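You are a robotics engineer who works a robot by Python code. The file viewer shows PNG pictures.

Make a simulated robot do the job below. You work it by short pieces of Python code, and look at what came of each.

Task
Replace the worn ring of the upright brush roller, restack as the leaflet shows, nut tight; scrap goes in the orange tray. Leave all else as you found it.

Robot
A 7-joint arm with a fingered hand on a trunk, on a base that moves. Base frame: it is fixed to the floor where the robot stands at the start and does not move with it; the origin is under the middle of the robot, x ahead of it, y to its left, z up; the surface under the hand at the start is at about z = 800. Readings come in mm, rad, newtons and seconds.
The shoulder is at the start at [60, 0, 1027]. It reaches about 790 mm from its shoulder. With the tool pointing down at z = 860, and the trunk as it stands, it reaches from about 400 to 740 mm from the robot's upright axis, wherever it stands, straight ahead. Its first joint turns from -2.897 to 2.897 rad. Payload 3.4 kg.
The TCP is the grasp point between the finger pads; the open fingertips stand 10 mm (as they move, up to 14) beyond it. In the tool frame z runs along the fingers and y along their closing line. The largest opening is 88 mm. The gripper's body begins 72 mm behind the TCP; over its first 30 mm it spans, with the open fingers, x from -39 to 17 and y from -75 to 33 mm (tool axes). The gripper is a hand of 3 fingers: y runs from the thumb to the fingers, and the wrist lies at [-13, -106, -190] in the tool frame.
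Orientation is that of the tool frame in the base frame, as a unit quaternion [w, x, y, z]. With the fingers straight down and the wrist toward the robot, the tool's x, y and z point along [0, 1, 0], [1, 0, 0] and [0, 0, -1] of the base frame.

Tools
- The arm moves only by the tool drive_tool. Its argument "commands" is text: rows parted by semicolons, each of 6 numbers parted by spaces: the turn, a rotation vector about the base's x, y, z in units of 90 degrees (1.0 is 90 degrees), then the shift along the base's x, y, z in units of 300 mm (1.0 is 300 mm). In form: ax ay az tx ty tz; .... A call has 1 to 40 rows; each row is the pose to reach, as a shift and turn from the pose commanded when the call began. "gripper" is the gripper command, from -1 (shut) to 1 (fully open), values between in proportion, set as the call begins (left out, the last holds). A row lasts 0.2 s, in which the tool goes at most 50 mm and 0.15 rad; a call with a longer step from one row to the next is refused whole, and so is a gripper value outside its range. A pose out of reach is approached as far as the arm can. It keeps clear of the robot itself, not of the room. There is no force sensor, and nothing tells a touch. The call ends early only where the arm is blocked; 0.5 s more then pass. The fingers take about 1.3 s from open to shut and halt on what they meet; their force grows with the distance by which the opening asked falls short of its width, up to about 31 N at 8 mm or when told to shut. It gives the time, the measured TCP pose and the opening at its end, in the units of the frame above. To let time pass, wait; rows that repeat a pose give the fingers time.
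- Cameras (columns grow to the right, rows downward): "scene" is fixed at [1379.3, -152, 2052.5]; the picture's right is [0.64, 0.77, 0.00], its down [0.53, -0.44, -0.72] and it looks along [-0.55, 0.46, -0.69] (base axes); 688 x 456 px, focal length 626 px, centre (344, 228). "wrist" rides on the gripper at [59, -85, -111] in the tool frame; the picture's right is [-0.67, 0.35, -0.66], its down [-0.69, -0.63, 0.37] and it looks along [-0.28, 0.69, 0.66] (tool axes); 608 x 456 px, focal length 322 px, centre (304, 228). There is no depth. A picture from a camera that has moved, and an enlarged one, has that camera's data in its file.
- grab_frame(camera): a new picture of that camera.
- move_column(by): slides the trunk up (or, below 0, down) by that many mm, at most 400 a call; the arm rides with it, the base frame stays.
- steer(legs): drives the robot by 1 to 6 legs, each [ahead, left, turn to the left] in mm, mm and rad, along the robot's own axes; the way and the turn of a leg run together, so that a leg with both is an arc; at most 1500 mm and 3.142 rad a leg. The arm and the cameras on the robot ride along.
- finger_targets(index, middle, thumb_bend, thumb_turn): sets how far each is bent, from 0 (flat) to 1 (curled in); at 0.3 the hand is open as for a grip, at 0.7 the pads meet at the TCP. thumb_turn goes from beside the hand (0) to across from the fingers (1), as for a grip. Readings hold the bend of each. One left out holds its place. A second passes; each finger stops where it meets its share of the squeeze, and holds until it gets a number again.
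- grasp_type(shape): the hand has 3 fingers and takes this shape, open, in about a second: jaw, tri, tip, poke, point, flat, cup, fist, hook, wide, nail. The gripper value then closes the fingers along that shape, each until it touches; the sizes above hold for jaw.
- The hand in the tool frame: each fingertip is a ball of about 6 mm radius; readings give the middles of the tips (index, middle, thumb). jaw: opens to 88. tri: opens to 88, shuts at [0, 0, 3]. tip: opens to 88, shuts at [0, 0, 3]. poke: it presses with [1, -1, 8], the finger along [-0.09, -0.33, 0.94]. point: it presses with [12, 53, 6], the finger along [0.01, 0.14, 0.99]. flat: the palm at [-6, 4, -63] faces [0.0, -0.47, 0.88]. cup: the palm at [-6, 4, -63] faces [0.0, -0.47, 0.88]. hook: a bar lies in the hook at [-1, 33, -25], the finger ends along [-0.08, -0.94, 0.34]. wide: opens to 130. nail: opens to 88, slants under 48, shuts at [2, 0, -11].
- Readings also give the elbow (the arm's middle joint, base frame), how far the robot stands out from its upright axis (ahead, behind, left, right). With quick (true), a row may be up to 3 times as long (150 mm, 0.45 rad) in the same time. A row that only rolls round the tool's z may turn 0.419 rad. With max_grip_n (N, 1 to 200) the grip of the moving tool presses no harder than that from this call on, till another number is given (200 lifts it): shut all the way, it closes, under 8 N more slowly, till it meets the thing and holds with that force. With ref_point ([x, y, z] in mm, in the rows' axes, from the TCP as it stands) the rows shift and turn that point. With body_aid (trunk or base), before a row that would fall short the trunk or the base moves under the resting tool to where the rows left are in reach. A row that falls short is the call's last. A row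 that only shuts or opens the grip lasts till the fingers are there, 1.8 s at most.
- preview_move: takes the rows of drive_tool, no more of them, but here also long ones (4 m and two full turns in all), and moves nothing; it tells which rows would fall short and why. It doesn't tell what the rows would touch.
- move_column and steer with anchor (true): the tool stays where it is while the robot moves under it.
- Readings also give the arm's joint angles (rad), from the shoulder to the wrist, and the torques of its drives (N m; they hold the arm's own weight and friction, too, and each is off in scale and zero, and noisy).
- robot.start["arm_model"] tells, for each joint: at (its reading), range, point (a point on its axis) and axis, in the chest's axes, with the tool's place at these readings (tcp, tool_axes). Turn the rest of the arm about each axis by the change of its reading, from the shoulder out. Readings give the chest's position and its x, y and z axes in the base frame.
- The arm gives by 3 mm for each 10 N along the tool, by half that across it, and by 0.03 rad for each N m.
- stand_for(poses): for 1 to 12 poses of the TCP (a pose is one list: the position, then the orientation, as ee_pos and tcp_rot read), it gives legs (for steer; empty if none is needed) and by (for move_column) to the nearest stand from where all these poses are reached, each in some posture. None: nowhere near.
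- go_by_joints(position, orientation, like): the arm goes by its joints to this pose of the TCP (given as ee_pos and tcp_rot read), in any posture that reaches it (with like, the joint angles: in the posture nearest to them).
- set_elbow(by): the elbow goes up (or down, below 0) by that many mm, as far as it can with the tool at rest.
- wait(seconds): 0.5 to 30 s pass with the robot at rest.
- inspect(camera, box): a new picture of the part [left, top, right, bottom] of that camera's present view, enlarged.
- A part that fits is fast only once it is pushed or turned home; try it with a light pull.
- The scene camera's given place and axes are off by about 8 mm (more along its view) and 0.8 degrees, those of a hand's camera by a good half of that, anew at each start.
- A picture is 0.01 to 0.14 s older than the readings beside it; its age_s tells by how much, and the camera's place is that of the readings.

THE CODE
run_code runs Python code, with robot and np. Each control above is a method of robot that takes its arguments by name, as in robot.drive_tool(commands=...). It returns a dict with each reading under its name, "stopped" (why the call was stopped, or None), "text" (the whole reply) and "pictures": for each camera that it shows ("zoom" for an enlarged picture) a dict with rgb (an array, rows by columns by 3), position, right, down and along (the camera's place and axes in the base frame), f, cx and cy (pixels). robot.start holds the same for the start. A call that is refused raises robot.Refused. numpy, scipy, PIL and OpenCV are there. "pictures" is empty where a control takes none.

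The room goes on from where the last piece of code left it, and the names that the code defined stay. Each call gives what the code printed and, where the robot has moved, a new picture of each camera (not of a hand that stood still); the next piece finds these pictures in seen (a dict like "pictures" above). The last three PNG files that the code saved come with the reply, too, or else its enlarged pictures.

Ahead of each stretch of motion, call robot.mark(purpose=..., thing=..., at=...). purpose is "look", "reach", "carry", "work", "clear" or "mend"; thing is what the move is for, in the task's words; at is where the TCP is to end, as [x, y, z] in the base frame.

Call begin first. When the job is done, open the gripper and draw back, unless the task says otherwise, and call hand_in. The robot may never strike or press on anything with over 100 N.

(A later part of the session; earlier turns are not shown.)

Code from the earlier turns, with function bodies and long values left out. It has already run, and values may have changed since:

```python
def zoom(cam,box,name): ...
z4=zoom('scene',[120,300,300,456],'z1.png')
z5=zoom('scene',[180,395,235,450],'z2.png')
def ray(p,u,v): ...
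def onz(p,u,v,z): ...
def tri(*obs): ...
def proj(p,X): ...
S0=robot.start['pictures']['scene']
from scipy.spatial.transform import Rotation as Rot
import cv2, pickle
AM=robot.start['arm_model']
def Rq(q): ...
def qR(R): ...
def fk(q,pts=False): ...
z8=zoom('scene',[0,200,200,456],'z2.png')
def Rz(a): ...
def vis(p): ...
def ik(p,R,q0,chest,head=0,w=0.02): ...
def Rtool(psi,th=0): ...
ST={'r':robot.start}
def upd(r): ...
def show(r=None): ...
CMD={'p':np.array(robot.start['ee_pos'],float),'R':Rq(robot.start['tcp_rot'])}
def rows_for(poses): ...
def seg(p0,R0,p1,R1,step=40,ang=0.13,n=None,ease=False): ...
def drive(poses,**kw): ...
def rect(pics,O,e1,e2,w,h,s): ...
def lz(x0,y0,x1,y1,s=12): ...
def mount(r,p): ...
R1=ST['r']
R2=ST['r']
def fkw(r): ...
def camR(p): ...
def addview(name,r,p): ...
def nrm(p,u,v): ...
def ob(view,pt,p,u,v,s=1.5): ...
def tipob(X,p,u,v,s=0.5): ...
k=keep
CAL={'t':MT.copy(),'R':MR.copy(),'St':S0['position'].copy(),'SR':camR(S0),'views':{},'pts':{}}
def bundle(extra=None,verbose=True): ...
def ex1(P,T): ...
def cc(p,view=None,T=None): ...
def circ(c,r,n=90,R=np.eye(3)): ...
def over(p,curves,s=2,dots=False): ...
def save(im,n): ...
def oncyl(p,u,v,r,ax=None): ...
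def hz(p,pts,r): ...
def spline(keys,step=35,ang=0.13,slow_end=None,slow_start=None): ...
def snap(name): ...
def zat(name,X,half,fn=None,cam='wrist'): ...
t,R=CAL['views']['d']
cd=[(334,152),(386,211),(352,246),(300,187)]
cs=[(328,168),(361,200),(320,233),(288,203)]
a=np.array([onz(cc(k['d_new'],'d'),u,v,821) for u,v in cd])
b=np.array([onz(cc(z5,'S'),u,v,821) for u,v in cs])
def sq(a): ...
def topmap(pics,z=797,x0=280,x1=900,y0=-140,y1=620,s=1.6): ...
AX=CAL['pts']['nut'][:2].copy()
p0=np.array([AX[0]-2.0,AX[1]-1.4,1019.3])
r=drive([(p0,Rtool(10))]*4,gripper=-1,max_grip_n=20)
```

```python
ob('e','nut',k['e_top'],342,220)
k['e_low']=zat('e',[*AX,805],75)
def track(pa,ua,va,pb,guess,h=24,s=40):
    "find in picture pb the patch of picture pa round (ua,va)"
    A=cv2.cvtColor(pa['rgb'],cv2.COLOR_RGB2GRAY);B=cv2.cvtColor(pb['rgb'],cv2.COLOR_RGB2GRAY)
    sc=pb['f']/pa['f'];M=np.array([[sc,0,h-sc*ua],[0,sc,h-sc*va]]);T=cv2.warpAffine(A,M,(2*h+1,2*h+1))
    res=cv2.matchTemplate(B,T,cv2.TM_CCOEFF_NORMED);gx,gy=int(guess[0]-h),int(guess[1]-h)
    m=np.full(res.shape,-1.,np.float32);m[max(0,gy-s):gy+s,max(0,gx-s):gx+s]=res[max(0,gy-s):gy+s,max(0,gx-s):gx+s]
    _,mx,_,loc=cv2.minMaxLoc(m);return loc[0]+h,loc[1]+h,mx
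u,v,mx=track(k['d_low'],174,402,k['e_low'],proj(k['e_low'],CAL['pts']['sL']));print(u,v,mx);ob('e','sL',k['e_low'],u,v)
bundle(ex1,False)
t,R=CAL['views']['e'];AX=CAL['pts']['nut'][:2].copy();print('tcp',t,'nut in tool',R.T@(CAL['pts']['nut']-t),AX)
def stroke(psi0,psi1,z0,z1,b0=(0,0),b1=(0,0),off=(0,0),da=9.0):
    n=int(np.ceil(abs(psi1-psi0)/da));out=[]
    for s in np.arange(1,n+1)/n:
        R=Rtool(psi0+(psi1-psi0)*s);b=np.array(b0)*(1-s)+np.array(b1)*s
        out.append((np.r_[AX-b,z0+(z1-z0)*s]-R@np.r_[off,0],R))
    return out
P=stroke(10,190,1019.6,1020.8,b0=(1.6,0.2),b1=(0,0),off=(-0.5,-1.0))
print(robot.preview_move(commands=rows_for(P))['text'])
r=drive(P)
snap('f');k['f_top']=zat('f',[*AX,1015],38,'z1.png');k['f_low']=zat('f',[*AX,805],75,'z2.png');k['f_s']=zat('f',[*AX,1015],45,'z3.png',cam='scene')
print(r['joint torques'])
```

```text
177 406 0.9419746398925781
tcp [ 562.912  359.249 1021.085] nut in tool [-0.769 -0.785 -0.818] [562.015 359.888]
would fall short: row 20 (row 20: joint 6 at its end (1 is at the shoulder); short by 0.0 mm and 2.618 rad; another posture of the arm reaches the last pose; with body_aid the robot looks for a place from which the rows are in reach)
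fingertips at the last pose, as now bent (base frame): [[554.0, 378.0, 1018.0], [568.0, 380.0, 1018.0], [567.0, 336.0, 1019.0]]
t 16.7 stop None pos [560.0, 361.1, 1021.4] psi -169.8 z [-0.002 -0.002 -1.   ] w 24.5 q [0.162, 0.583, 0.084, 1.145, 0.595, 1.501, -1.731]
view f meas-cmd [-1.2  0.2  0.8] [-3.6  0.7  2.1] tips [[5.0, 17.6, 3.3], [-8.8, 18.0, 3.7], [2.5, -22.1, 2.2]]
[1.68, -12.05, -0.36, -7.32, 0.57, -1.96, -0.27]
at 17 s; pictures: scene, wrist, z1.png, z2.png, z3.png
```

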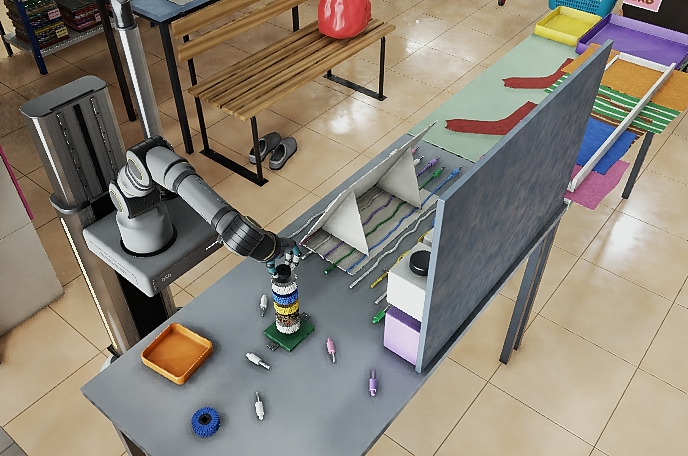

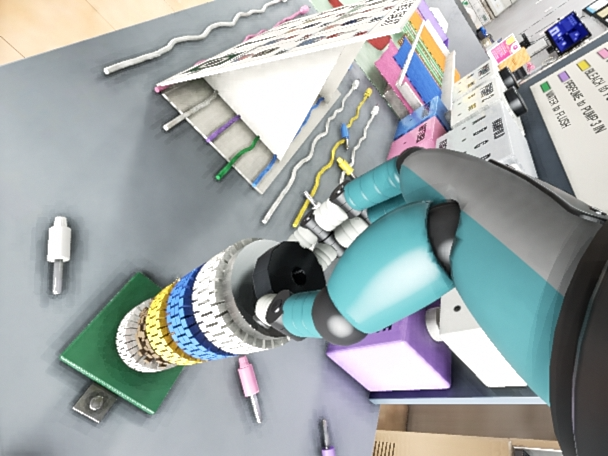

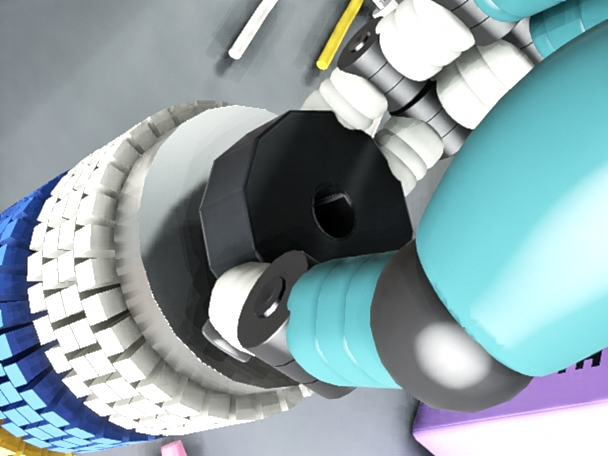

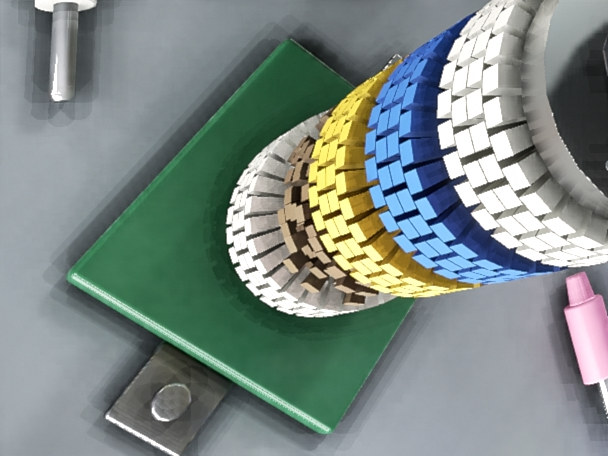

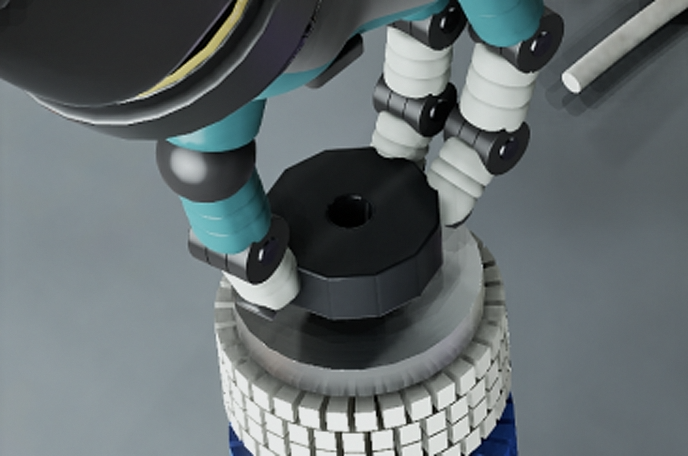

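```python
ob('f','nutf',k['f_top'],334,211);ob('S','nutf',k['f_s'],349,211);ob('f','sR',k['f_low'],171,401);ob('f','tR1',k['f_low'],106,417)
tipob(ST['r']['fingertips'][0],k['f_top'],327,110,2.0)
def ex2(P,T): return ex1(P,T)+[(P['nutf'][0]-P['nut'][0])/.3,(P['nutf'][1]-P['nut'][1])/.3]
bundle(ex2)
t,R=CAL['views']['f'];AX=CAL['pts']['nut'][:2].copy();print('tcp',t,'nut in tool',R.T@(CAL['pts']['nutf']-t),AX)
pf=cc(k['f_top'],'f');zt=CAL['pts']['nutf'][2]
for u,v in [(292,111),(259,135),(244,185),(255,237),(335,112),(374,143),(404,186),(412,238)]:
    x=onz(pf,u,v,zt);print(np.linalg.norm(x[:2]-AX).round(1),np.degrees(np.arctan2(*(x[:2]-AX)[::-1])).round(1))
pe=cc(k['e_top'],'e');zt=CAL['pts']['nut'][2]
for u,v in [(299,120),(265,145),(252,193),(263,245),(341,121),(381,148),(410,194),(419,245)]:
    x=onz(pe,u,v,zt);print('e',np.linalg.norm(x[:2]-AX).round(1),np.degrees(np.arctan2(*(x[:2]-AX)[::-1])).round(1))
z=zat('f',[*AX,1015],24,'z1.png')
```

```text
mount [-2.6 -5.5  0.3 -3.7  2.7  0.3] sd [0.6 0.8 0.6 2.1 2.3 2.1] scene [ 1.9  4.3 -2.7  8.4  0.3  2.2] cost 14.1
dot [730.9 567.4 847.3] [4.2 1.9 3.8]
new [650.2  71.9 821.2] [1.2 1.4 1.5]
nut [ 561.6  360.3 1022.2] [0.5 0.5 0.6]
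nutf [ 561.6  360.3 1022.7] [0.5 0.5 0.8]
sL [550.7 416.3 804.4] [0.5 0.5 1.1]
sR [572.7 304.2 804.3] [0.6 0.5 1.1]
tL1 [536.7 423.3 801.2] [0.6 0.6 1.1]
tL2 [559.8 428.1 801.3] [0.6 0.6 1.1]
tR1 [563.5 292.3 801.2] [0.6 0.6 1.1]
tR2 [585.8 297.2 801.3] [0.7 0.6 1.1]
view 0 [-0.1 -0.2  0.2  0.  -0.  -0.1]
view b [ 0.1  0.1  0.1  0.  -0.4  0.5]
view c [ 0.2 -0.3 -0.  -0.1 -0.1 -0.8]
view d [-1.1  0.1  0.2 -0.1  0.  -0.2]
view e [ 0.4  0.6 -0.4  0.4 -0.3 -0.1]
view f [ 0.4 -0.2 -0.1  0.1 -0.1  0. ]
tips [-0.9  1.  -0.5 -0.7  0.4 -0.2  0.3 -1.8  0.4  0.9]
tcp [ 560.467  360.832 1021.478] nut in tool [-0.993 -0.741 -1.226] [561.628 360.273]
17.8 158.8
17.9 -172.3
17.8 -142.2
17.2 -115.8
18.0 127.6
17.4 96.4
18.2 65.9
17.6 35.8
e 17.8 -21.1
e 18.0 8.6
e 17.7 37.1
e 17.0 63.8
e 17.9 -51.6
e 17.9 -82.4
e 17.9 -113.8
e 17.5 -143.8
at 17 s; pictures: z1.png
```

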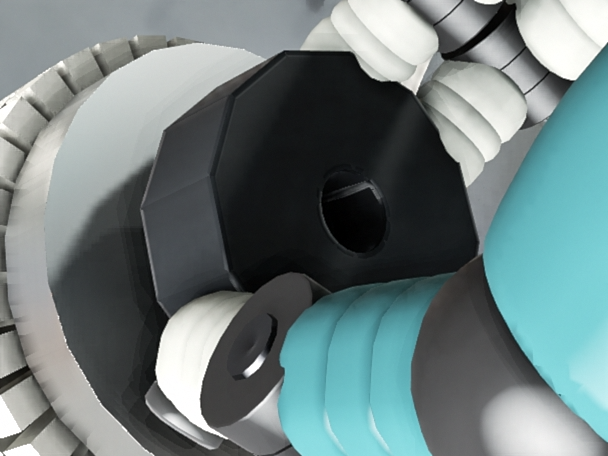

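```python
def rows_for(poses):
    out=[];prev=np.zeros(3)
    for p,R in poses:
        rv=Rot.from_matrix(R@CMD['R'].T).as_rotvec();a=np.linalg.norm(rv)
        if a>1e-6:
            alt=rv*(a-2*np.pi)/a
            if np.linalg.norm(alt-prev)<np.linalg.norm(rv-prev): rv=alt
        prev=rv
        out.append(' '.join('%.5f'%v for v in np.r_[rv/(np.pi/2),(np.array(p)-CMD['p'])/300]))
    return '; '.join(out)
def bias(psi):
    s=np.clip((psi-10)/180,0,1);return np.array([2.2,0.7])*(1-s)+np.array([-0.7,0])*s
def nutpose(psi,z):
    R=Rtool(psi);return (np.r_[AX-bias(psi),z]-R@np.array([-0.8,-0.8,0]),R)
def here(): return (CMD['p'].copy(),CMD['R'].copy())
def swing(psi0,psi1,z,g=0.22):
    p=CMD['p'].copy();sg=np.sign(psi1-psi0);n=int(np.ceil((abs(psi1-psi0)-6)/17))
    P=[here()]+[(p,Rtool(a)) for a in np.linspace(psi0,psi1-6*sg,n+1)[1:]]+[nutpose(psi1,z)]
    return drive(P,gripper=g)
def turn(psi0,psi1,z0,z1,f=20,da=8.0):
    n=int(np.ceil(abs(psi1-psi0)/da))
    P=[here()]+[nutpose(psi0+(psi1-psi0)*s,z0+(z1-z0)*s) for s in np.arange(1,n+1)/n]
    return drive(P,gripper=-1,max_grip_n=f)
robot.mark(purpose='work',thing='nut',at=[562,360,1022])
r=swing(190,10,1018.8)
snap('g');k['g_top']=zat('g',[*AX,1015],38,'z1.png');k['g_s']=zat('g',[*AX,1015],45,'z2.png',cam='scene')
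r=turn(10,205,1018.8,1021.3,f=16)
snap('h');k['h_top']=zat('h',[*AX,1015],38,'z2.png');k['h_s']=zat('h',[*AX,1015],45,'z3.png',cam='scene')
print(r['joint torques'])
```

```text
t 20.8 stop None pos [562.2, 358.3, 1021.4] psi 10.0 z [ 0.004 -0.002 -1.   ] w 53.4 q [-0.555, 0.585, -0.354, 1.178, -0.435, 1.573, 1.848]
view g meas-cmd [1.9 0.2 2.5] [-2.9 -4.8 -0.8] tips [[4.8, 32.9, 2.8], [-9.2, 33.7, 3.8], [-0.4, -34.5, 2.9]]
t 27.8 stop None pos [560.4, 359.8, 1021.3] psi -154.9 z [-0.001  0.004 -1.   ] w 24.5 q [0.148, 0.723, 0.101, 0.927, 0.552, 1.707, -1.881]
view h meas-cmd [-0.1  0.2  0.5] [5.1 0.7 0. ] tips [[5.4, 17.6, 2.6], [-8.8, 17.5, 3.2], [2.1, -21.6, 2.7]]
[0.69, -12.81, 0.13, -6.68, 0.48, -1.12, -0.17]
at 28 s; pictures: scene, wrist, z1.png, z2.png, z3.png
```

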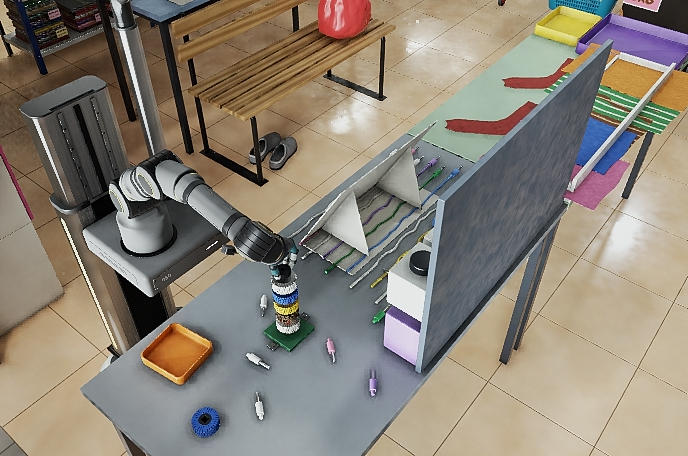

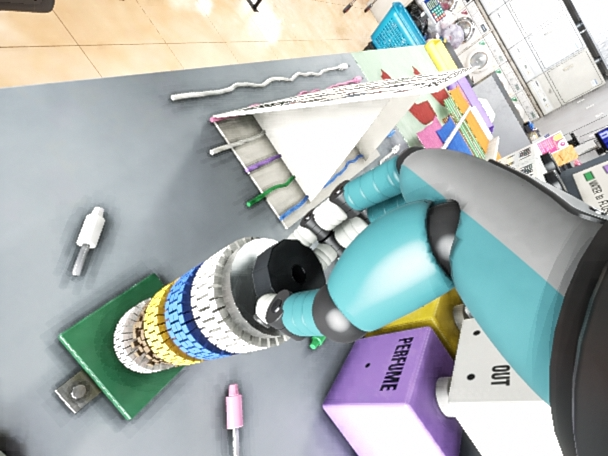

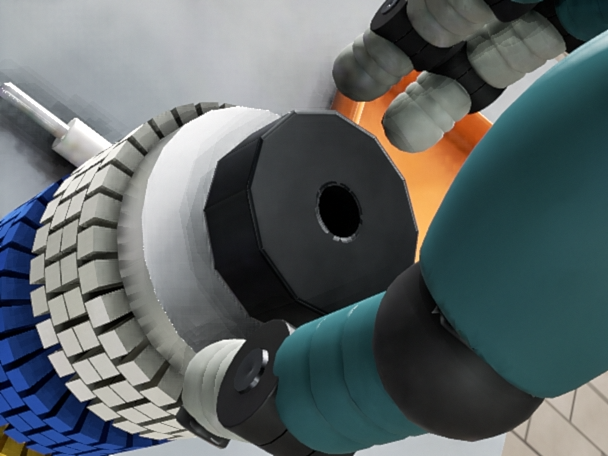

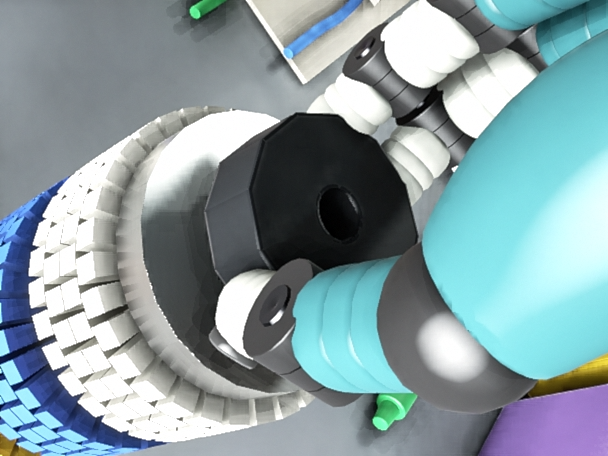

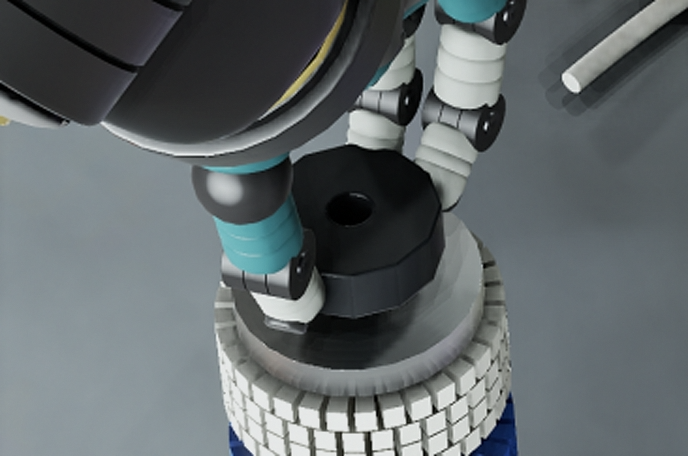

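```python
TQ=[]
_drive0=drive
def drive(poses,**kw):
    r=_drive0(poses,**kw);TQ.append((r['joint angles'],r['joint torques'],r['ee_pos'],CMD['p'].copy()));return r
BOXN=None
def nutz(fn=None):
    p=zat('h',[561.6,360.3,1015],45,fn,cam='scene');return p
def nutshift(p,ref):
    u,v,mx=track(ref,350,209,p,(350,205),h=30,s=40);return u-350,v-209,round(mx,2)
print('f rel h',nutshift(k['f_s'],k['h_s']))
r=swing(205,10,1019.0)
r=turn(10,205,1019.0,1021.8,f=16)
snap('i');k['i_top']=zat('i',[*AX,1015],38,'z2.png');k['i_s']=nutz('z3.png')
print(r['joint torques'],nutshift(k['i_s'],k['h_s']))
```

```text
f rel h (0, 2, 0.81)
t 32.1 stop None pos [562.2, 358.5, 1021.0] psi 10.1 z [ 0.006  0.001 -1.   ] w 53.1 q [-0.562, 0.585, -0.365, 1.178, -0.428, 1.569, 1.845]
t 38.8 stop None pos [560.3, 358.4, 1022.8] psi -154.9 z [-0.007  0.005 -1.   ] w 24.4 q [0.141, 0.728, 0.093, 0.915, 0.557, 1.716, -1.878]
view i meas-cmd [-0.8 -0.8  0.5] [3.8 6.3 0.8] tips [[5.4, 18.5, 2.6], [-9.7, 18.3, 3.7], [1.1, -21.5, 2.9]]
[-0.31, -14.64, 1.21, -7.45, 1.18, -1.69, -0.18] (0, -2, 0.73)
at 39 s; pictures: scene, wrist, z2.png, z3.png
```

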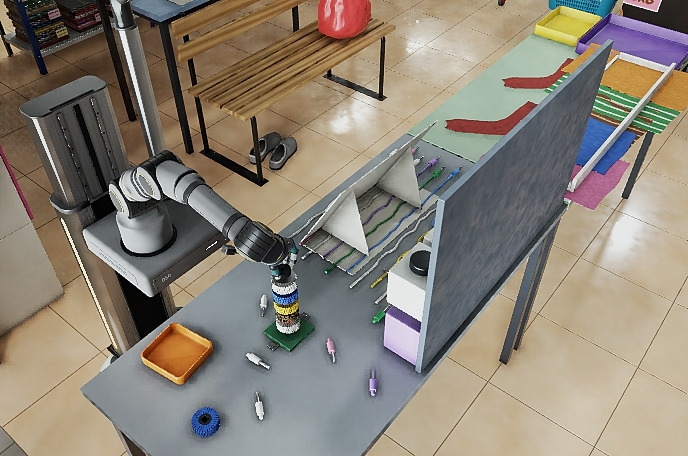

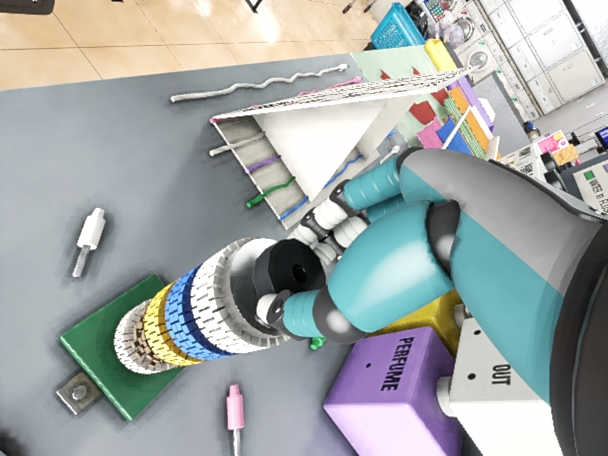

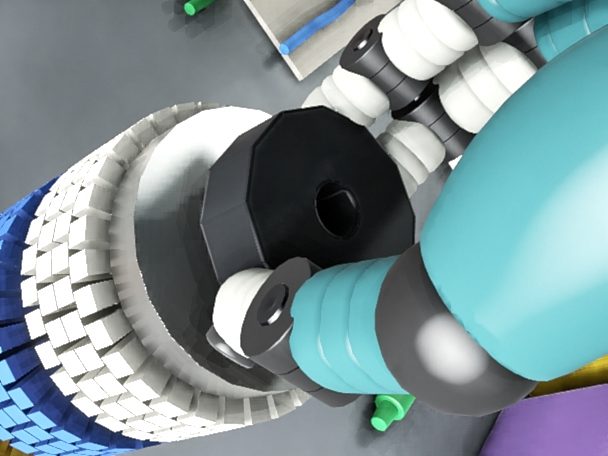

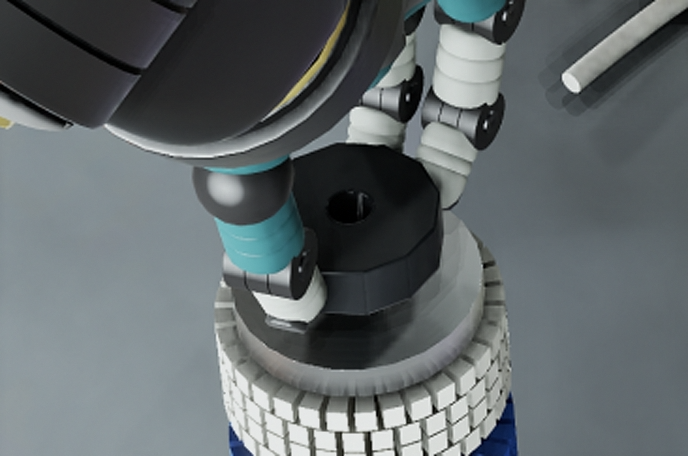

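```python
tot=570;zc=1019.0;last=-2
for it in range(2):
    zc+=0.65
    r=swing(205,10,zc)
    r=turn(10,205,zc,zc+2.8,f=16);tot+=195
    p=nutz('z3.png');sh=nutshift(p,k['h_s']);print(tot,r['joint torques'],sh)
    if last-sh[1]>4 or r['joint torques'][3]>-5.6 or sh[2]<0.5: break
    last=sh[1]
snap('j');k['j_top']=zat('j',[*AX,1015],38,'z2.png');k['j_s']=p
```

```text
t 43.2 stop None pos [561.1, 358.0, 1022.2] psi 10.0 z [ 0.007 -0.005 -1.   ] w 54.7 q [-0.56, 0.586, -0.361, 1.176, -0.433, 1.574, 1.847]
t 50.1 stop None pos [561.5, 360.1, 1023.2] psi -154.9 z [-0.003  0.003 -1.   ] w 24.5 q [0.143, 0.726, 0.094, 0.915, 0.553, 1.716, -1.878]
765 [0.86, -14.34, 0.16, -6.68, 0.38, -0.41, -0.06] (1, -4, 0.93)
t 54.5 stop None pos [561.0, 358.4, 1021.3] psi 10.0 z [ 0.004 -0.002 -1.   ] w 54.9 q [-0.557, 0.583, -0.356, 1.175, -0.435, 1.578, 1.848]
t 61.5 stop None pos [561.6, 360.6, 1023.6] psi -154.7 z [-0.002 -0.    -1.   ] w 23.9 q [0.145, 0.726, 0.099, 0.911, 0.548, 1.716, -1.874]
960 [0.33, -12.98, -0.07, -5.68, 0.12, -0.09, 0.03] (-1, -7, 0.93)
view j meas-cmd [ 0.6  0.3 -0.4] [0.  2.2 4. ] tips [[6.2, 17.9, 4.4], [-10.4, 17.3, 2.8], [1.2, -21.2, 2.1]]
at 61 s; pictures: scene, wrist, z3.png, z2.png
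```

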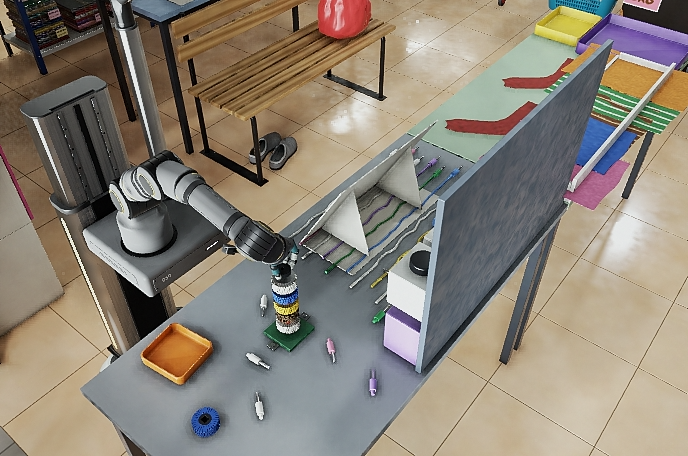

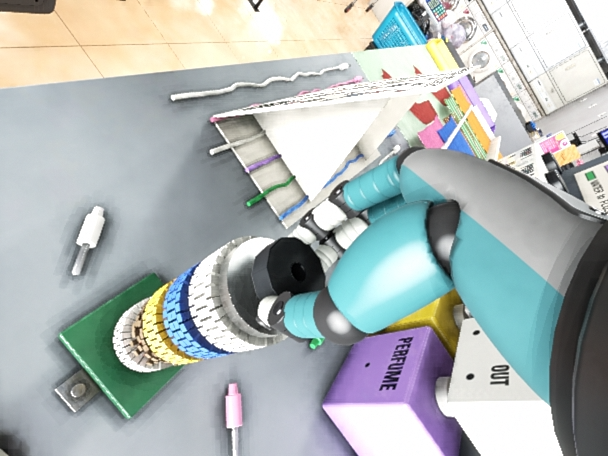

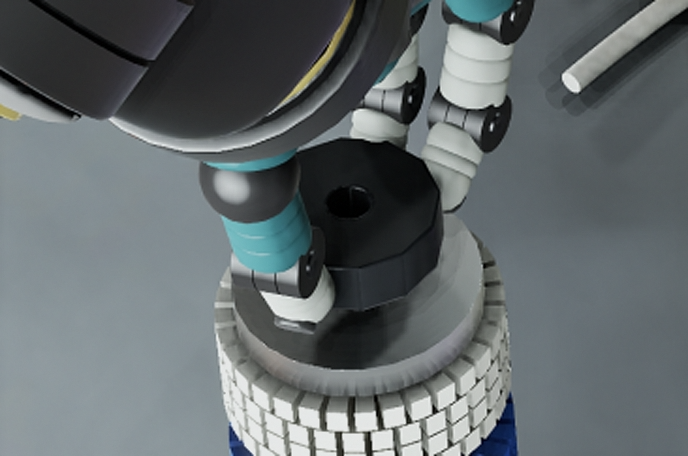

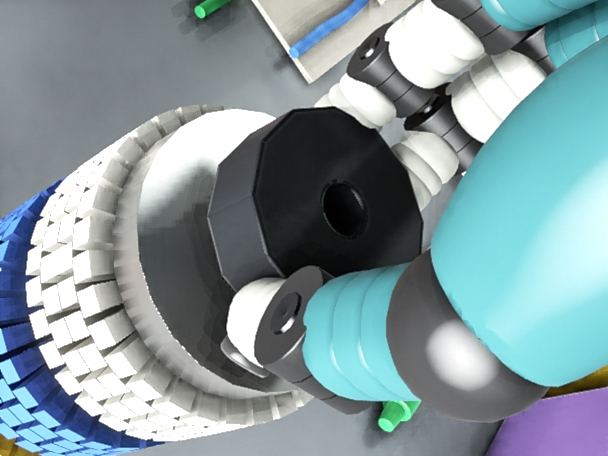

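```python
pj=CMD['p'].copy()
r=drive([(pj+[0,0,1.5],CMD['R']),(pj+[0,0,3],CMD['R'])])
p=nutz('z3.png');print(r['joint torques'],nutshift(p,k['h_s']),r['fingertips'])
```

```text
t 62.0 stop None pos [562.7, 359.7, 1023.1] psi -154.8 z [-0.004 -0.001 -1.   ] w 23.8 q [0.143, 0.731, 0.099, 0.902, 0.546, 1.723, -1.869]
[0.6, -15.21, 0.59, -7.49, 0.84, -0.3, 0.03] (-1, -7, 0.93) [[6.2, 17.9, 4.4], [-10.4, 17.3, 2.8], [1.2, -21.2, 2.1]]
at 62 s; pictures: scene, wrist, z3.png
```

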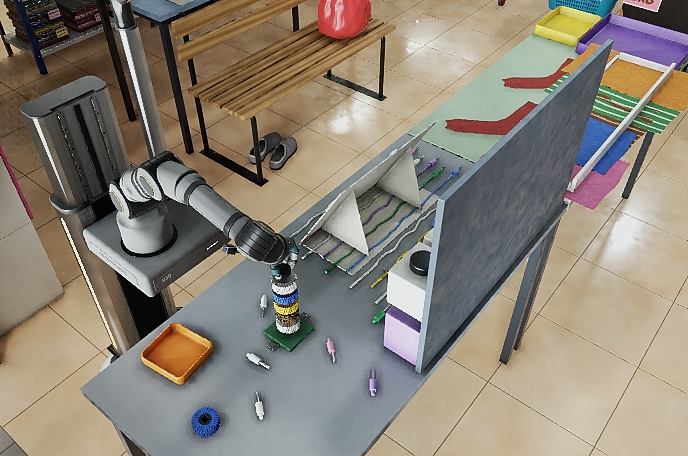

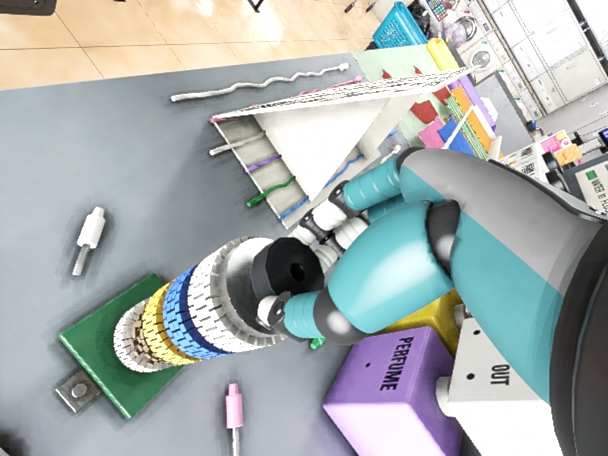

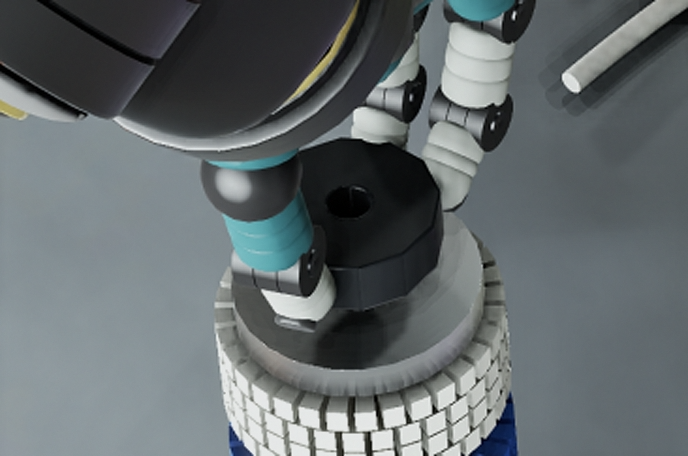

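```python
last=-7
for it in range(3):
    zc+=0.68
    r=swing(205,10,zc)
    r=turn(10,205,zc,zc+4.0,f=16);tot+=195
    p=nutz('z3.png');sh=nutshift(p,k['h_s']);print(tot,r['joint torques'],sh)
    if last-sh[1]>4 or sh[2]<0.5: break
    last=sh[1]
snap('k');k['k_top']=zat('k',[*AX,1018],38,'z2.png');k['k_s']=p
```

```text
t 66.3 stop None pos [559.6, 358.6, 1023.1] psi 9.9 z [ 0.01   0.003 -1.   ] w 52.8 q [-0.546, 0.578, -0.337, 1.178, -0.445, 1.576, 1.857]
t 72.9 stop None pos [562.2, 359.6, 1024.3] psi -155.2 z [-0.006 -0.001 -1.   ] w 25.6 q [0.148, 0.728, 0.106, 0.908, 0.545, 1.717, -1.866]
1155 [-0.32, -15.37, 1.44, -8.28, 1.37, -1.46, -0.21] (0, -9, 0.95)
t 77.3 stop None pos [561.7, 358.6, 1024.7] psi 10.0 z [ 0.004  0.    -1.   ] w 55.2 q [-0.534, 0.581, -0.325, 1.166, -0.449, 1.587, 1.85]
t 84.2 stop None pos [560.7, 360.2, 1024.9] psi -155.0 z [-0.004 -0.001 -1.   ] w 24.7 q [0.15, 0.723, 0.108, 0.915, 0.543, 1.714, -1.868]
1350 [0.31, -14.29, 0.5, -7.38, 0.71, -1.41, -0.21] (0, -11, 0.95)
t 88.5 stop None pos [562.1, 359.0, 1022.7] psi 10.0 z [ 0.008  0.003 -1.   ] w 53.7 q [-0.543, 0.578, -0.335, 1.173, -0.442, 1.58, 1.854]
t 95.5 stop None pos [561.7, 360.1, 1027.4] psi -155.0 z [ 0.002  0.002 -1.   ] w 25.1 q [0.145, 0.728, 0.103, 0.895, 0.548, 1.726, -1.864]
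1545 [0.13, -10.79, 0.09, -4.46, 0.03, 0.01, 0.08] (-3, -25, 0.9)
view k meas-cmd [ 1.2 -0.2  0.6] [ 1.4 -0.8 -0.3] tips [[4.9, 19.3, 4.2], [-8.8, 17.5, 3.2], [0.8, -21.2, 1.5]]
at 95 s; pictures: scene, wrist, z3.png, z2.png
```

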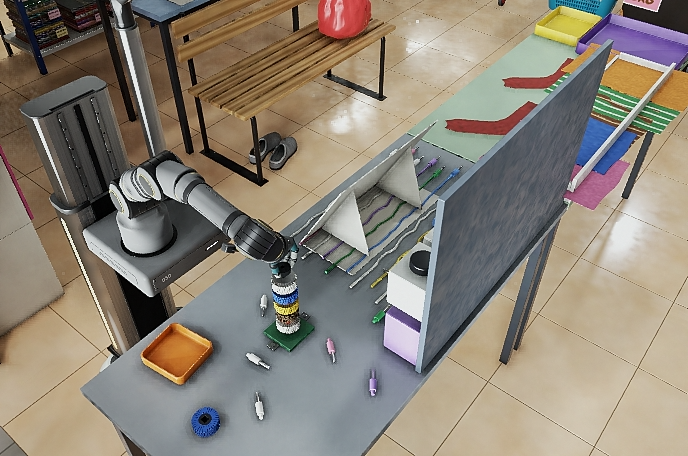

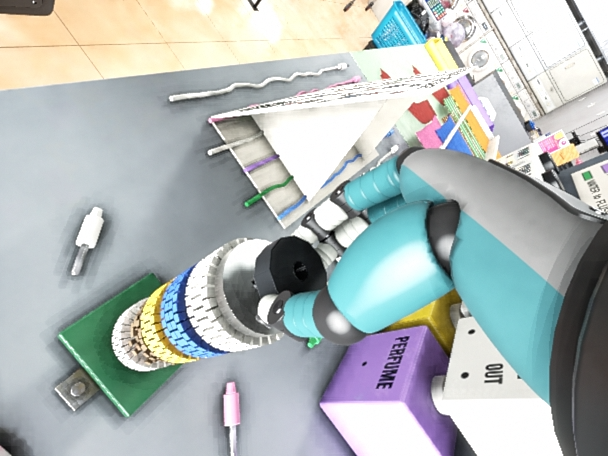

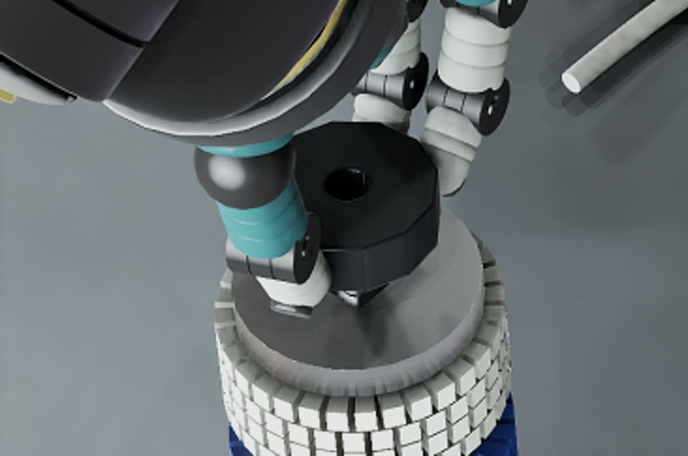

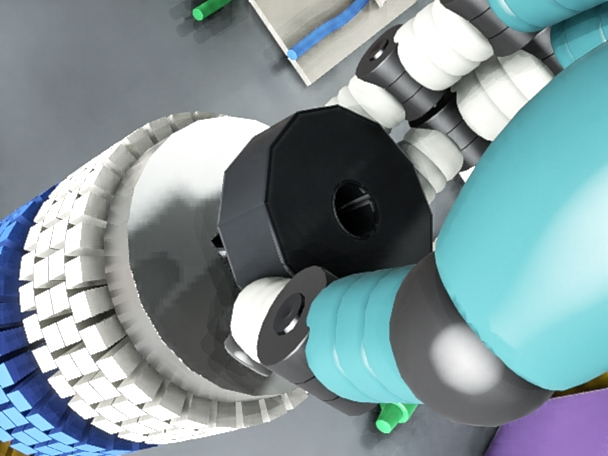

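```python
NUTFREE=dict(p=CMD['p'].copy(),R=CMD['R'].copy())
N=np.array([455,452.])
robot.mark(purpose='carry',thing='nut',at=[455,452,808])
p=CMD['p'].copy()
P=spline([(p+[0,0,20],Rtool(205)),(p+[-25,20,26],Rtool(200)),([*(N+[12,-10]),1005],Rtool(183)),([*N,900],Rtool(165)),([*N,835],Rtool(160)),([*N,807.5],Rtool(160))],step=42,slow_start=(10,7),slow_end=(8,5))
print(len(P),robot.preview_move(commands=rows_for(P))['text'])
r=drive(P)
snap('l');k['l_top']=zat('l',[*N,805],38,'z1.png');k['l_s']=zat('l',[*AX,1005],45,'z2.png',cam='scene');k['l_s2']=zat('l',[*N,815],45,'z3.png',cam='scene')
print(r['joint torques'])
```

```text
15 every row is in reach
fingertips at the last pose, as now bent (base frame): [[458.0, 471.0, 805.0], [471.0, 465.0, 806.0], [448.0, 432.0, 807.0]]
t 98.9 stop None pos [456.2, 450.4, 811.4] psi 160.1 z [-0.008  0.003 -1.   ] w 25.1 q [0.051, 0.483, 0.248, 2.101, 1.22, 0.408, -2.007]
view l meas-cmd [ 1.4 -0.3  3.5] [3.  6.8 0.9] tips [[4.9, 19.0, 2.9], [-8.9, 17.2, 2.6], [0.3, -21.4, 1.7]]
[0.42, -6.43, 0.32, -2.38, -0.01, -0.45, -0.02]
at 99 s; pictures: scene, wrist, z1.png, z2.png, z3.png
```

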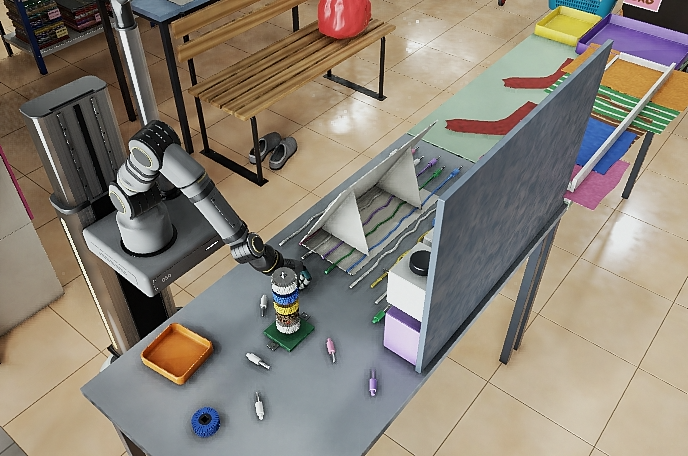

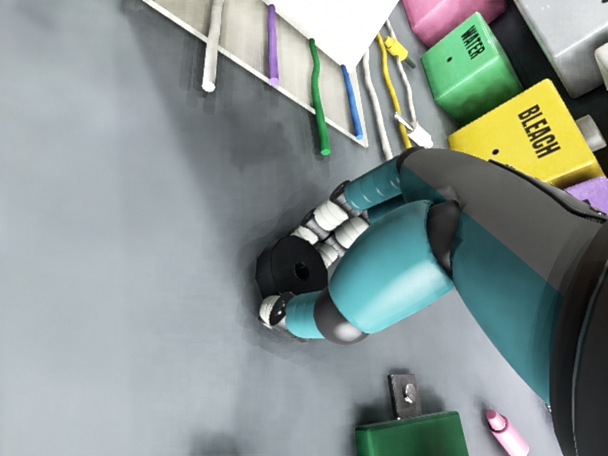

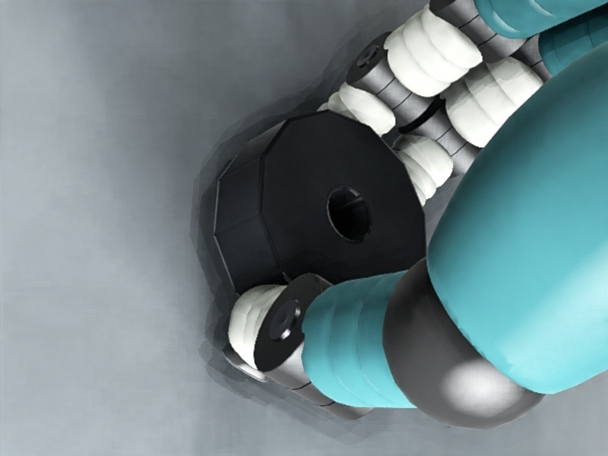

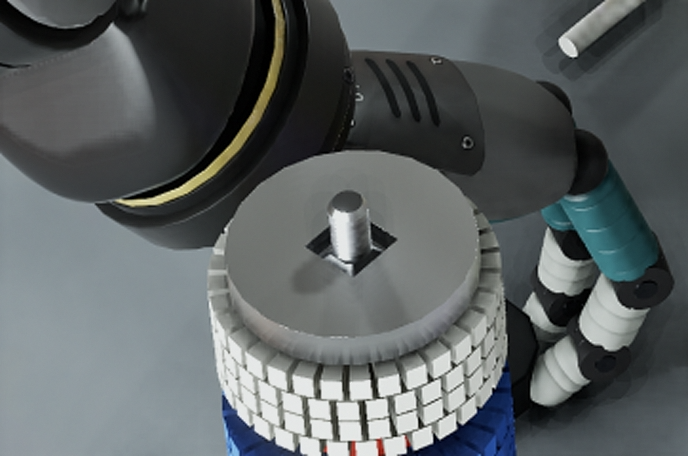

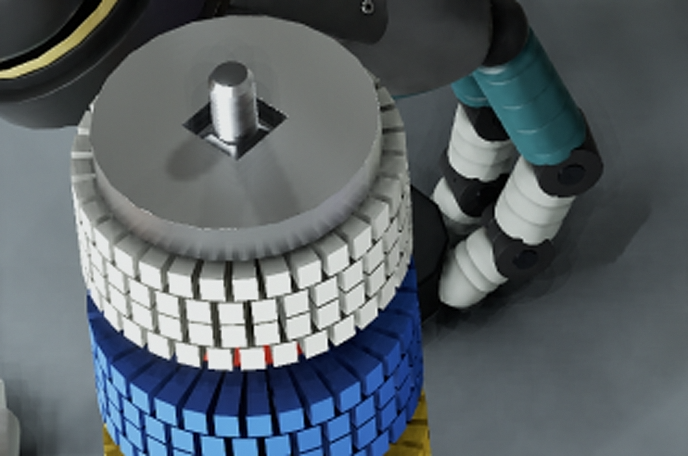

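```python
def fkall(q):
    R=np.eye(3);t=np.zeros(3);P=[];A=[]
    for i in range(7):
        a=np.array(AM['axis'][i]);a/=np.linalg.norm(a);p=np.array(AM['point'][i])
        P.append(R@p+t);A.append(R@a)
        Ri=Rot.from_rotvec(a*(q[i]-AM['at'][i])).as_matrix();t=R@(p-Ri@p)+t;R=R@Ri
    return np.array(P)/1000,np.array(A),(R@np.array(AM['tcp'])+t)/1000,R@np.array(AM['tool_axes']).T
def Jp(P,A,x,n): 
    J=np.zeros((3,7))
    for i in range(n): J[:,i]=np.cross(A[i],x-P[i])
    return J
def greg(q):
    P,A,t,R=fkall(q);g=np.array([0,0,9.81])
    pts=[(P[2],2),(P[3],3),(P[4],4),(P[5],5),(P[6],6),(t,7)]
    cols=[Jp(P,A,x,n).T@g for x,n in pts]+[(Jp(P,A,t+R[:,j]*.1,7)-Jp(P,A,t,7)).T@g for j in range(3)]
    return np.c_[np.array(cols).T,np.eye(7)]
FREE=[(r_['joint angles'],r_['joint torques']) for r_ in (robot.start,R1,R2)]+[(q,t) for q,t,_,_ in TQ if q[6]>1.5]+[TQ[-2][:2]]
def fitg():
    A=np.vstack([greg(q) for q,t in FREE]);b=np.concatenate([t for q,t in FREE])
    pri=np.diag([.05]*6+[.2]*3+[.7]*7)
    th=np.linalg.lstsq(np.vstack([A,pri]),np.r_[b,np.zeros(16)],rcond=None)[0]
    CAL['g']=th;return (A@th-b).reshape(-1,7).std(0)
print(len(FREE),fitg(),CAL['g'])
def force(r=None):
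    r=r or ST['r'];q=r['joint angles'];P,A,t,R=fkall(q);d=np.array(r['joint torques'])-greg(q)@CAL['g']
    w=np.array([1,.7,1,1,2,2,2]);F=-np.linalg.lstsq(Jp(P,A,t,7).T*w[:,None],d*w,rcond=None)[0]
    return (np.array(r['chest axes']).T@F).round(1)
print('force on hand',force())
for q,t,_,_ in TQ[-8:]: print(force({'joint angles':q,'joint torques':t,'chest axes':r['chest axes']}))
print(nrm(k['k_top'],356,209),nrm(k['l_top'],349,213))
k['l_low']=zat('l',CAL['pts']['sL'],30,'z1.png')
ps=k['l_s']
for z in (1014,1015,1016,1017): print(z,proj(ps,[*AX,z]))
a=np.array([onz(ps,u,v,1003) for u,v in [(305,246),(349,213),(398,240),(353,277)]]);print(a,sq(a))
```

```text
10 [0.276 0.414 0.129 0.228 0.094 0.1   0.022] [-0.492 -0.571  4.436 -0.207  0.315 -0.066  0.17   0.316 -0.184 -0.163  0.048 -0.206 -0.001 -0.048 -0.041 -0.021]
force on hand [-1.6 -0.6  8. ]
[-4.3  0.4 -8.5]
[0.1 0.4 1. ]
[-9.1 -3.  -8.4]
[ 0.8 -0.5 -0.6]
[-8.6 -1.1 -5.7]
[0.2 0.2 0.2]
[-1.   0.4  0.9]
[-1.6 -0.6  8. ]
[-0.01   0.133] [-0.007  0.133]
1014 [346.686 206.801]
1015 [346.34  203.347]
1016 [345.994 199.89 ]
1017 [345.648 196.43 ]
[[ 556.147  353.166 1003.   ]
 [ 554.576  365.035 1003.   ]
 [ 566.696  368.193 1003.   ]
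 [ 568.939  355.579 1003.   ]] (array([ 561.6,  360.5, 1003. ]), np.float64(10.7), np.float64(10.7), array([13. , 12. , 12.5, 12.8]))
at 99 s; pictures: z1.png
```

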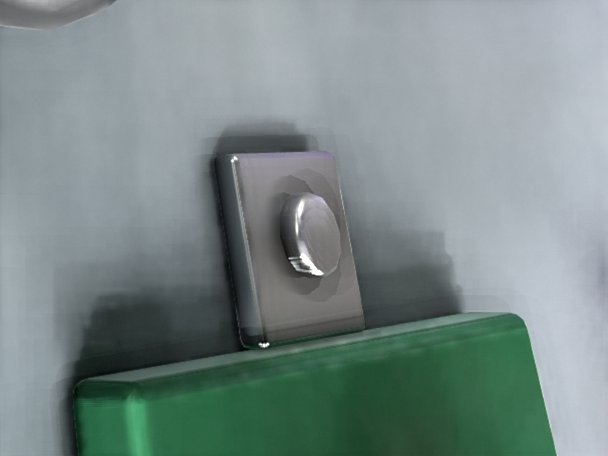

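```python
ob('l','sL',k['l_low'],320,233,3);ob('l','tL1',k['l_low'],235,158,3);ob('l','tL2',k['l_low'],333,153,3)
ob('S','stud',k['l_s'],347,201)
def ex2(P,T): return ex1(P,T)+[(P[n][i]-P['nut'][i])/.3 for n in ('nutf','stud') for i in (0,1)]
bundle(ex2,False);AX=CAL['pts']['nut'][:2].copy();print(AX,CAL['pts']['stud'],CAL['pts']['tL1'],CAL['views']['l'][0])
NUTDOWN=here()
robot.mark(purpose='clear',thing='nut',at=[455,452,850])
r=drive([here(),(CMD['p']+[0,0,8],CMD['R']),(CMD['p']+[0,0,30],CMD['R'])],gripper=0.22)
snap('m');k['m_top']=zat('m',[*N,805],38,'z1.png');FREE.append(TQ[-1][:2])
robot.mark(purpose='reach',thing='white ring',at=[562,360,986])
P=spline([([458,448,930],Rtool(148)),([490,420,1030],Rtool(125)),([545,372,1050],Rtool(104)),([561,360.5,1030],Rtool(100)),([561,360.5,984],Rtool(100))],step=42,slow_end=(15,12))
r=drive(P,gripper=0.82);FREE.append(TQ[-1][:2])
snap('n');k['n_top']=zat('n',[*AX,995],50,'z2.png');k['n_s']=zat('n',[*AX,1000],60,'z3.png',cam='scene')
```

```text
[561.646 360.248] [ 561.679  360.301 1015.903] [536.877 422.965 802.439] [455.937 451.705 810.335]
t 101.0 stop None pos [455.2, 450.9, 838.9] psi 160.1 z [-0.008  0.001 -1.   ] w 54.1 q [0.014, 0.389, 0.208, 2.112, 1.112, 0.461, -1.859]
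view m meas-cmd [ 0.8 -0.2  0.9] [ 1.4  7.3 -0.5] tips [[5.1, 33.5, 4.0], [-8.5, 33.2, 3.5], [0.1, -34.1, 2.2]]
t 103.8 stop None pos [563.2, 360.4, 987.4] psi 100.3 z [-0.005  0.004 -1.   ] w 80.2 q [-0.072, 0.141, 0.035, 1.876, -0.129, 0.487, 0.197]
view n meas-cmd [1.7 0.9 2.4] [4.2 4.3 3. ] tips [[5.3, 45.7, 4.7], [-8.9, 46.1, 3.3], [0.4, -45.7, 2.5]]
at 104 s; pictures: scene, wrist, z1.png, z2.png, z3.png
```

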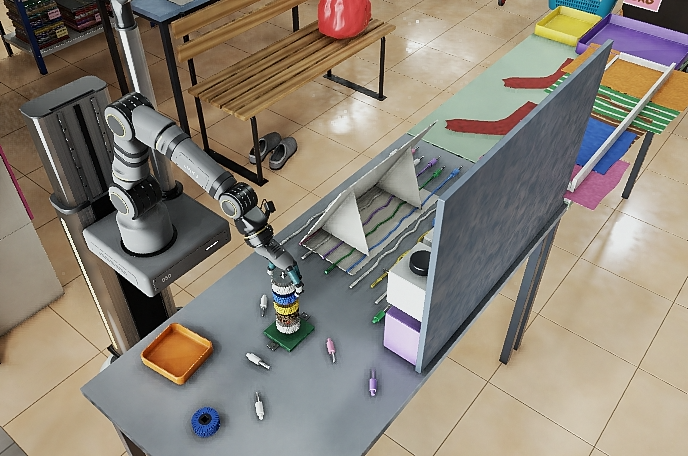

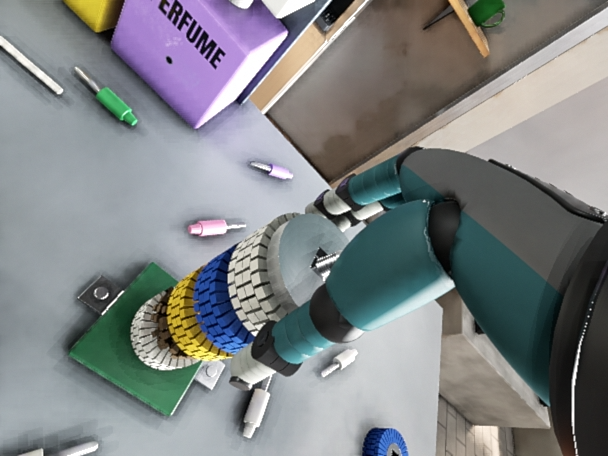

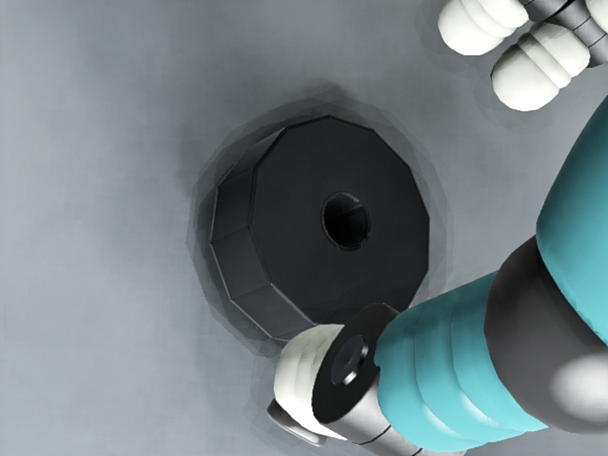

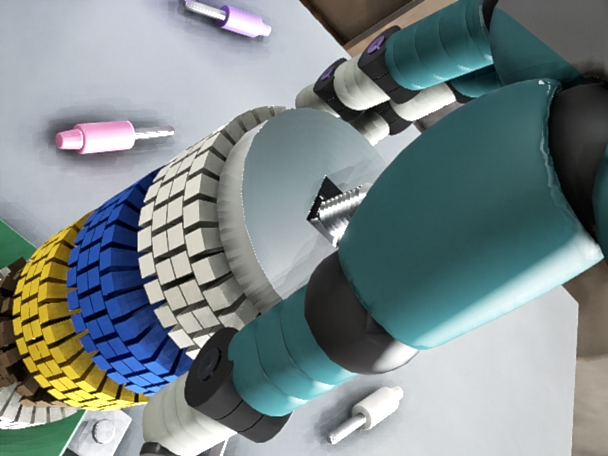

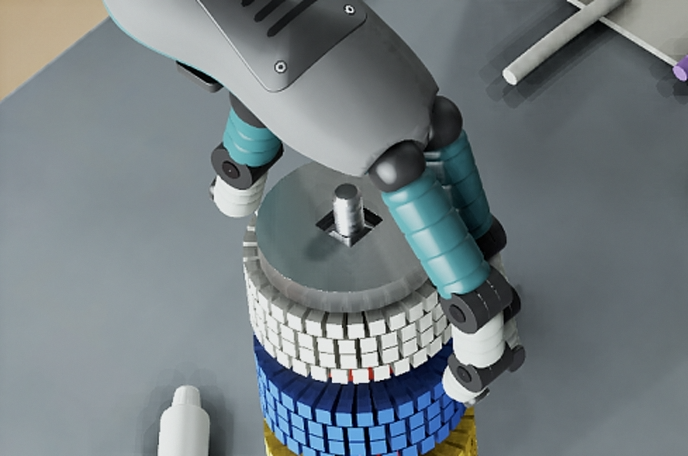

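```python
k['n_low']=zat('n',[*AX,805],75)
save(over(k['n_low'],[circ(CAL['pts'][n],5) for n in('sL','sR')],dots=True),'z1.png')
robot.mark(purpose='carry',thing='white ring and washer',at=[430,265,813])
r=drive([(CMD['p']+[-0.8,-0.2,0],CMD['R'])]*4,gripper=-1,max_grip_n=12)
snap('o');k['o_top']=zat('o',[*AX,995],50,'z2.png');k['o_s']=zat('o',[*AX,1000],60,cam='scene');print(force())
GR={'white':here()}
p=CMD['p'].copy()
r=drive(spline([(p+[0,0,60],CMD['R'])],step=16,slow_start=(8,6)));FREE.append(TQ[-1][:2])
snap('p');k['p_top']=zat('p',[*AX,1040],55,'z2.png');k['p_s']=zat('p',[*AX,1030],60,'z3.png',cam='scene');print(force())
```

```text
t 105.8 stop None pos [562.6, 360.6, 986.8] psi 100.3 z [-0.005  0.004 -1.   ] w 51.2 q [-0.07, 0.14, 0.035, 1.88, -0.127, 0.485, 0.194]
view o meas-cmd [2.3 0.1 2. ] [4.6 5.  3.8] tips [[5.0, 30.7, 3.0], [-10.1, 30.8, 2.5], [-0.4, -32.7, 1.2]]
[-0.7 -0.4  0.1]
t 107.5 stop None pos [560.4, 359.8, 1046.5] psi 100.3 z [-0.005  0.004 -1.   ] w 50.5 q [-0.063, 0.077, 0.04, 1.758, -0.091, 0.668, 0.152]
view p meas-cmd [ 0.3 -0.3  2. ] [4.4 4.6 3.5] tips [[5.0, 30.7, 3.0], [-10.1, 30.8, 2.5], [-0.4, -32.7, 1.2]]
[ 0.2  0.2 -1.5]
at 107 s; pictures: scene, wrist, z1.png, z2.png, z3.png
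```

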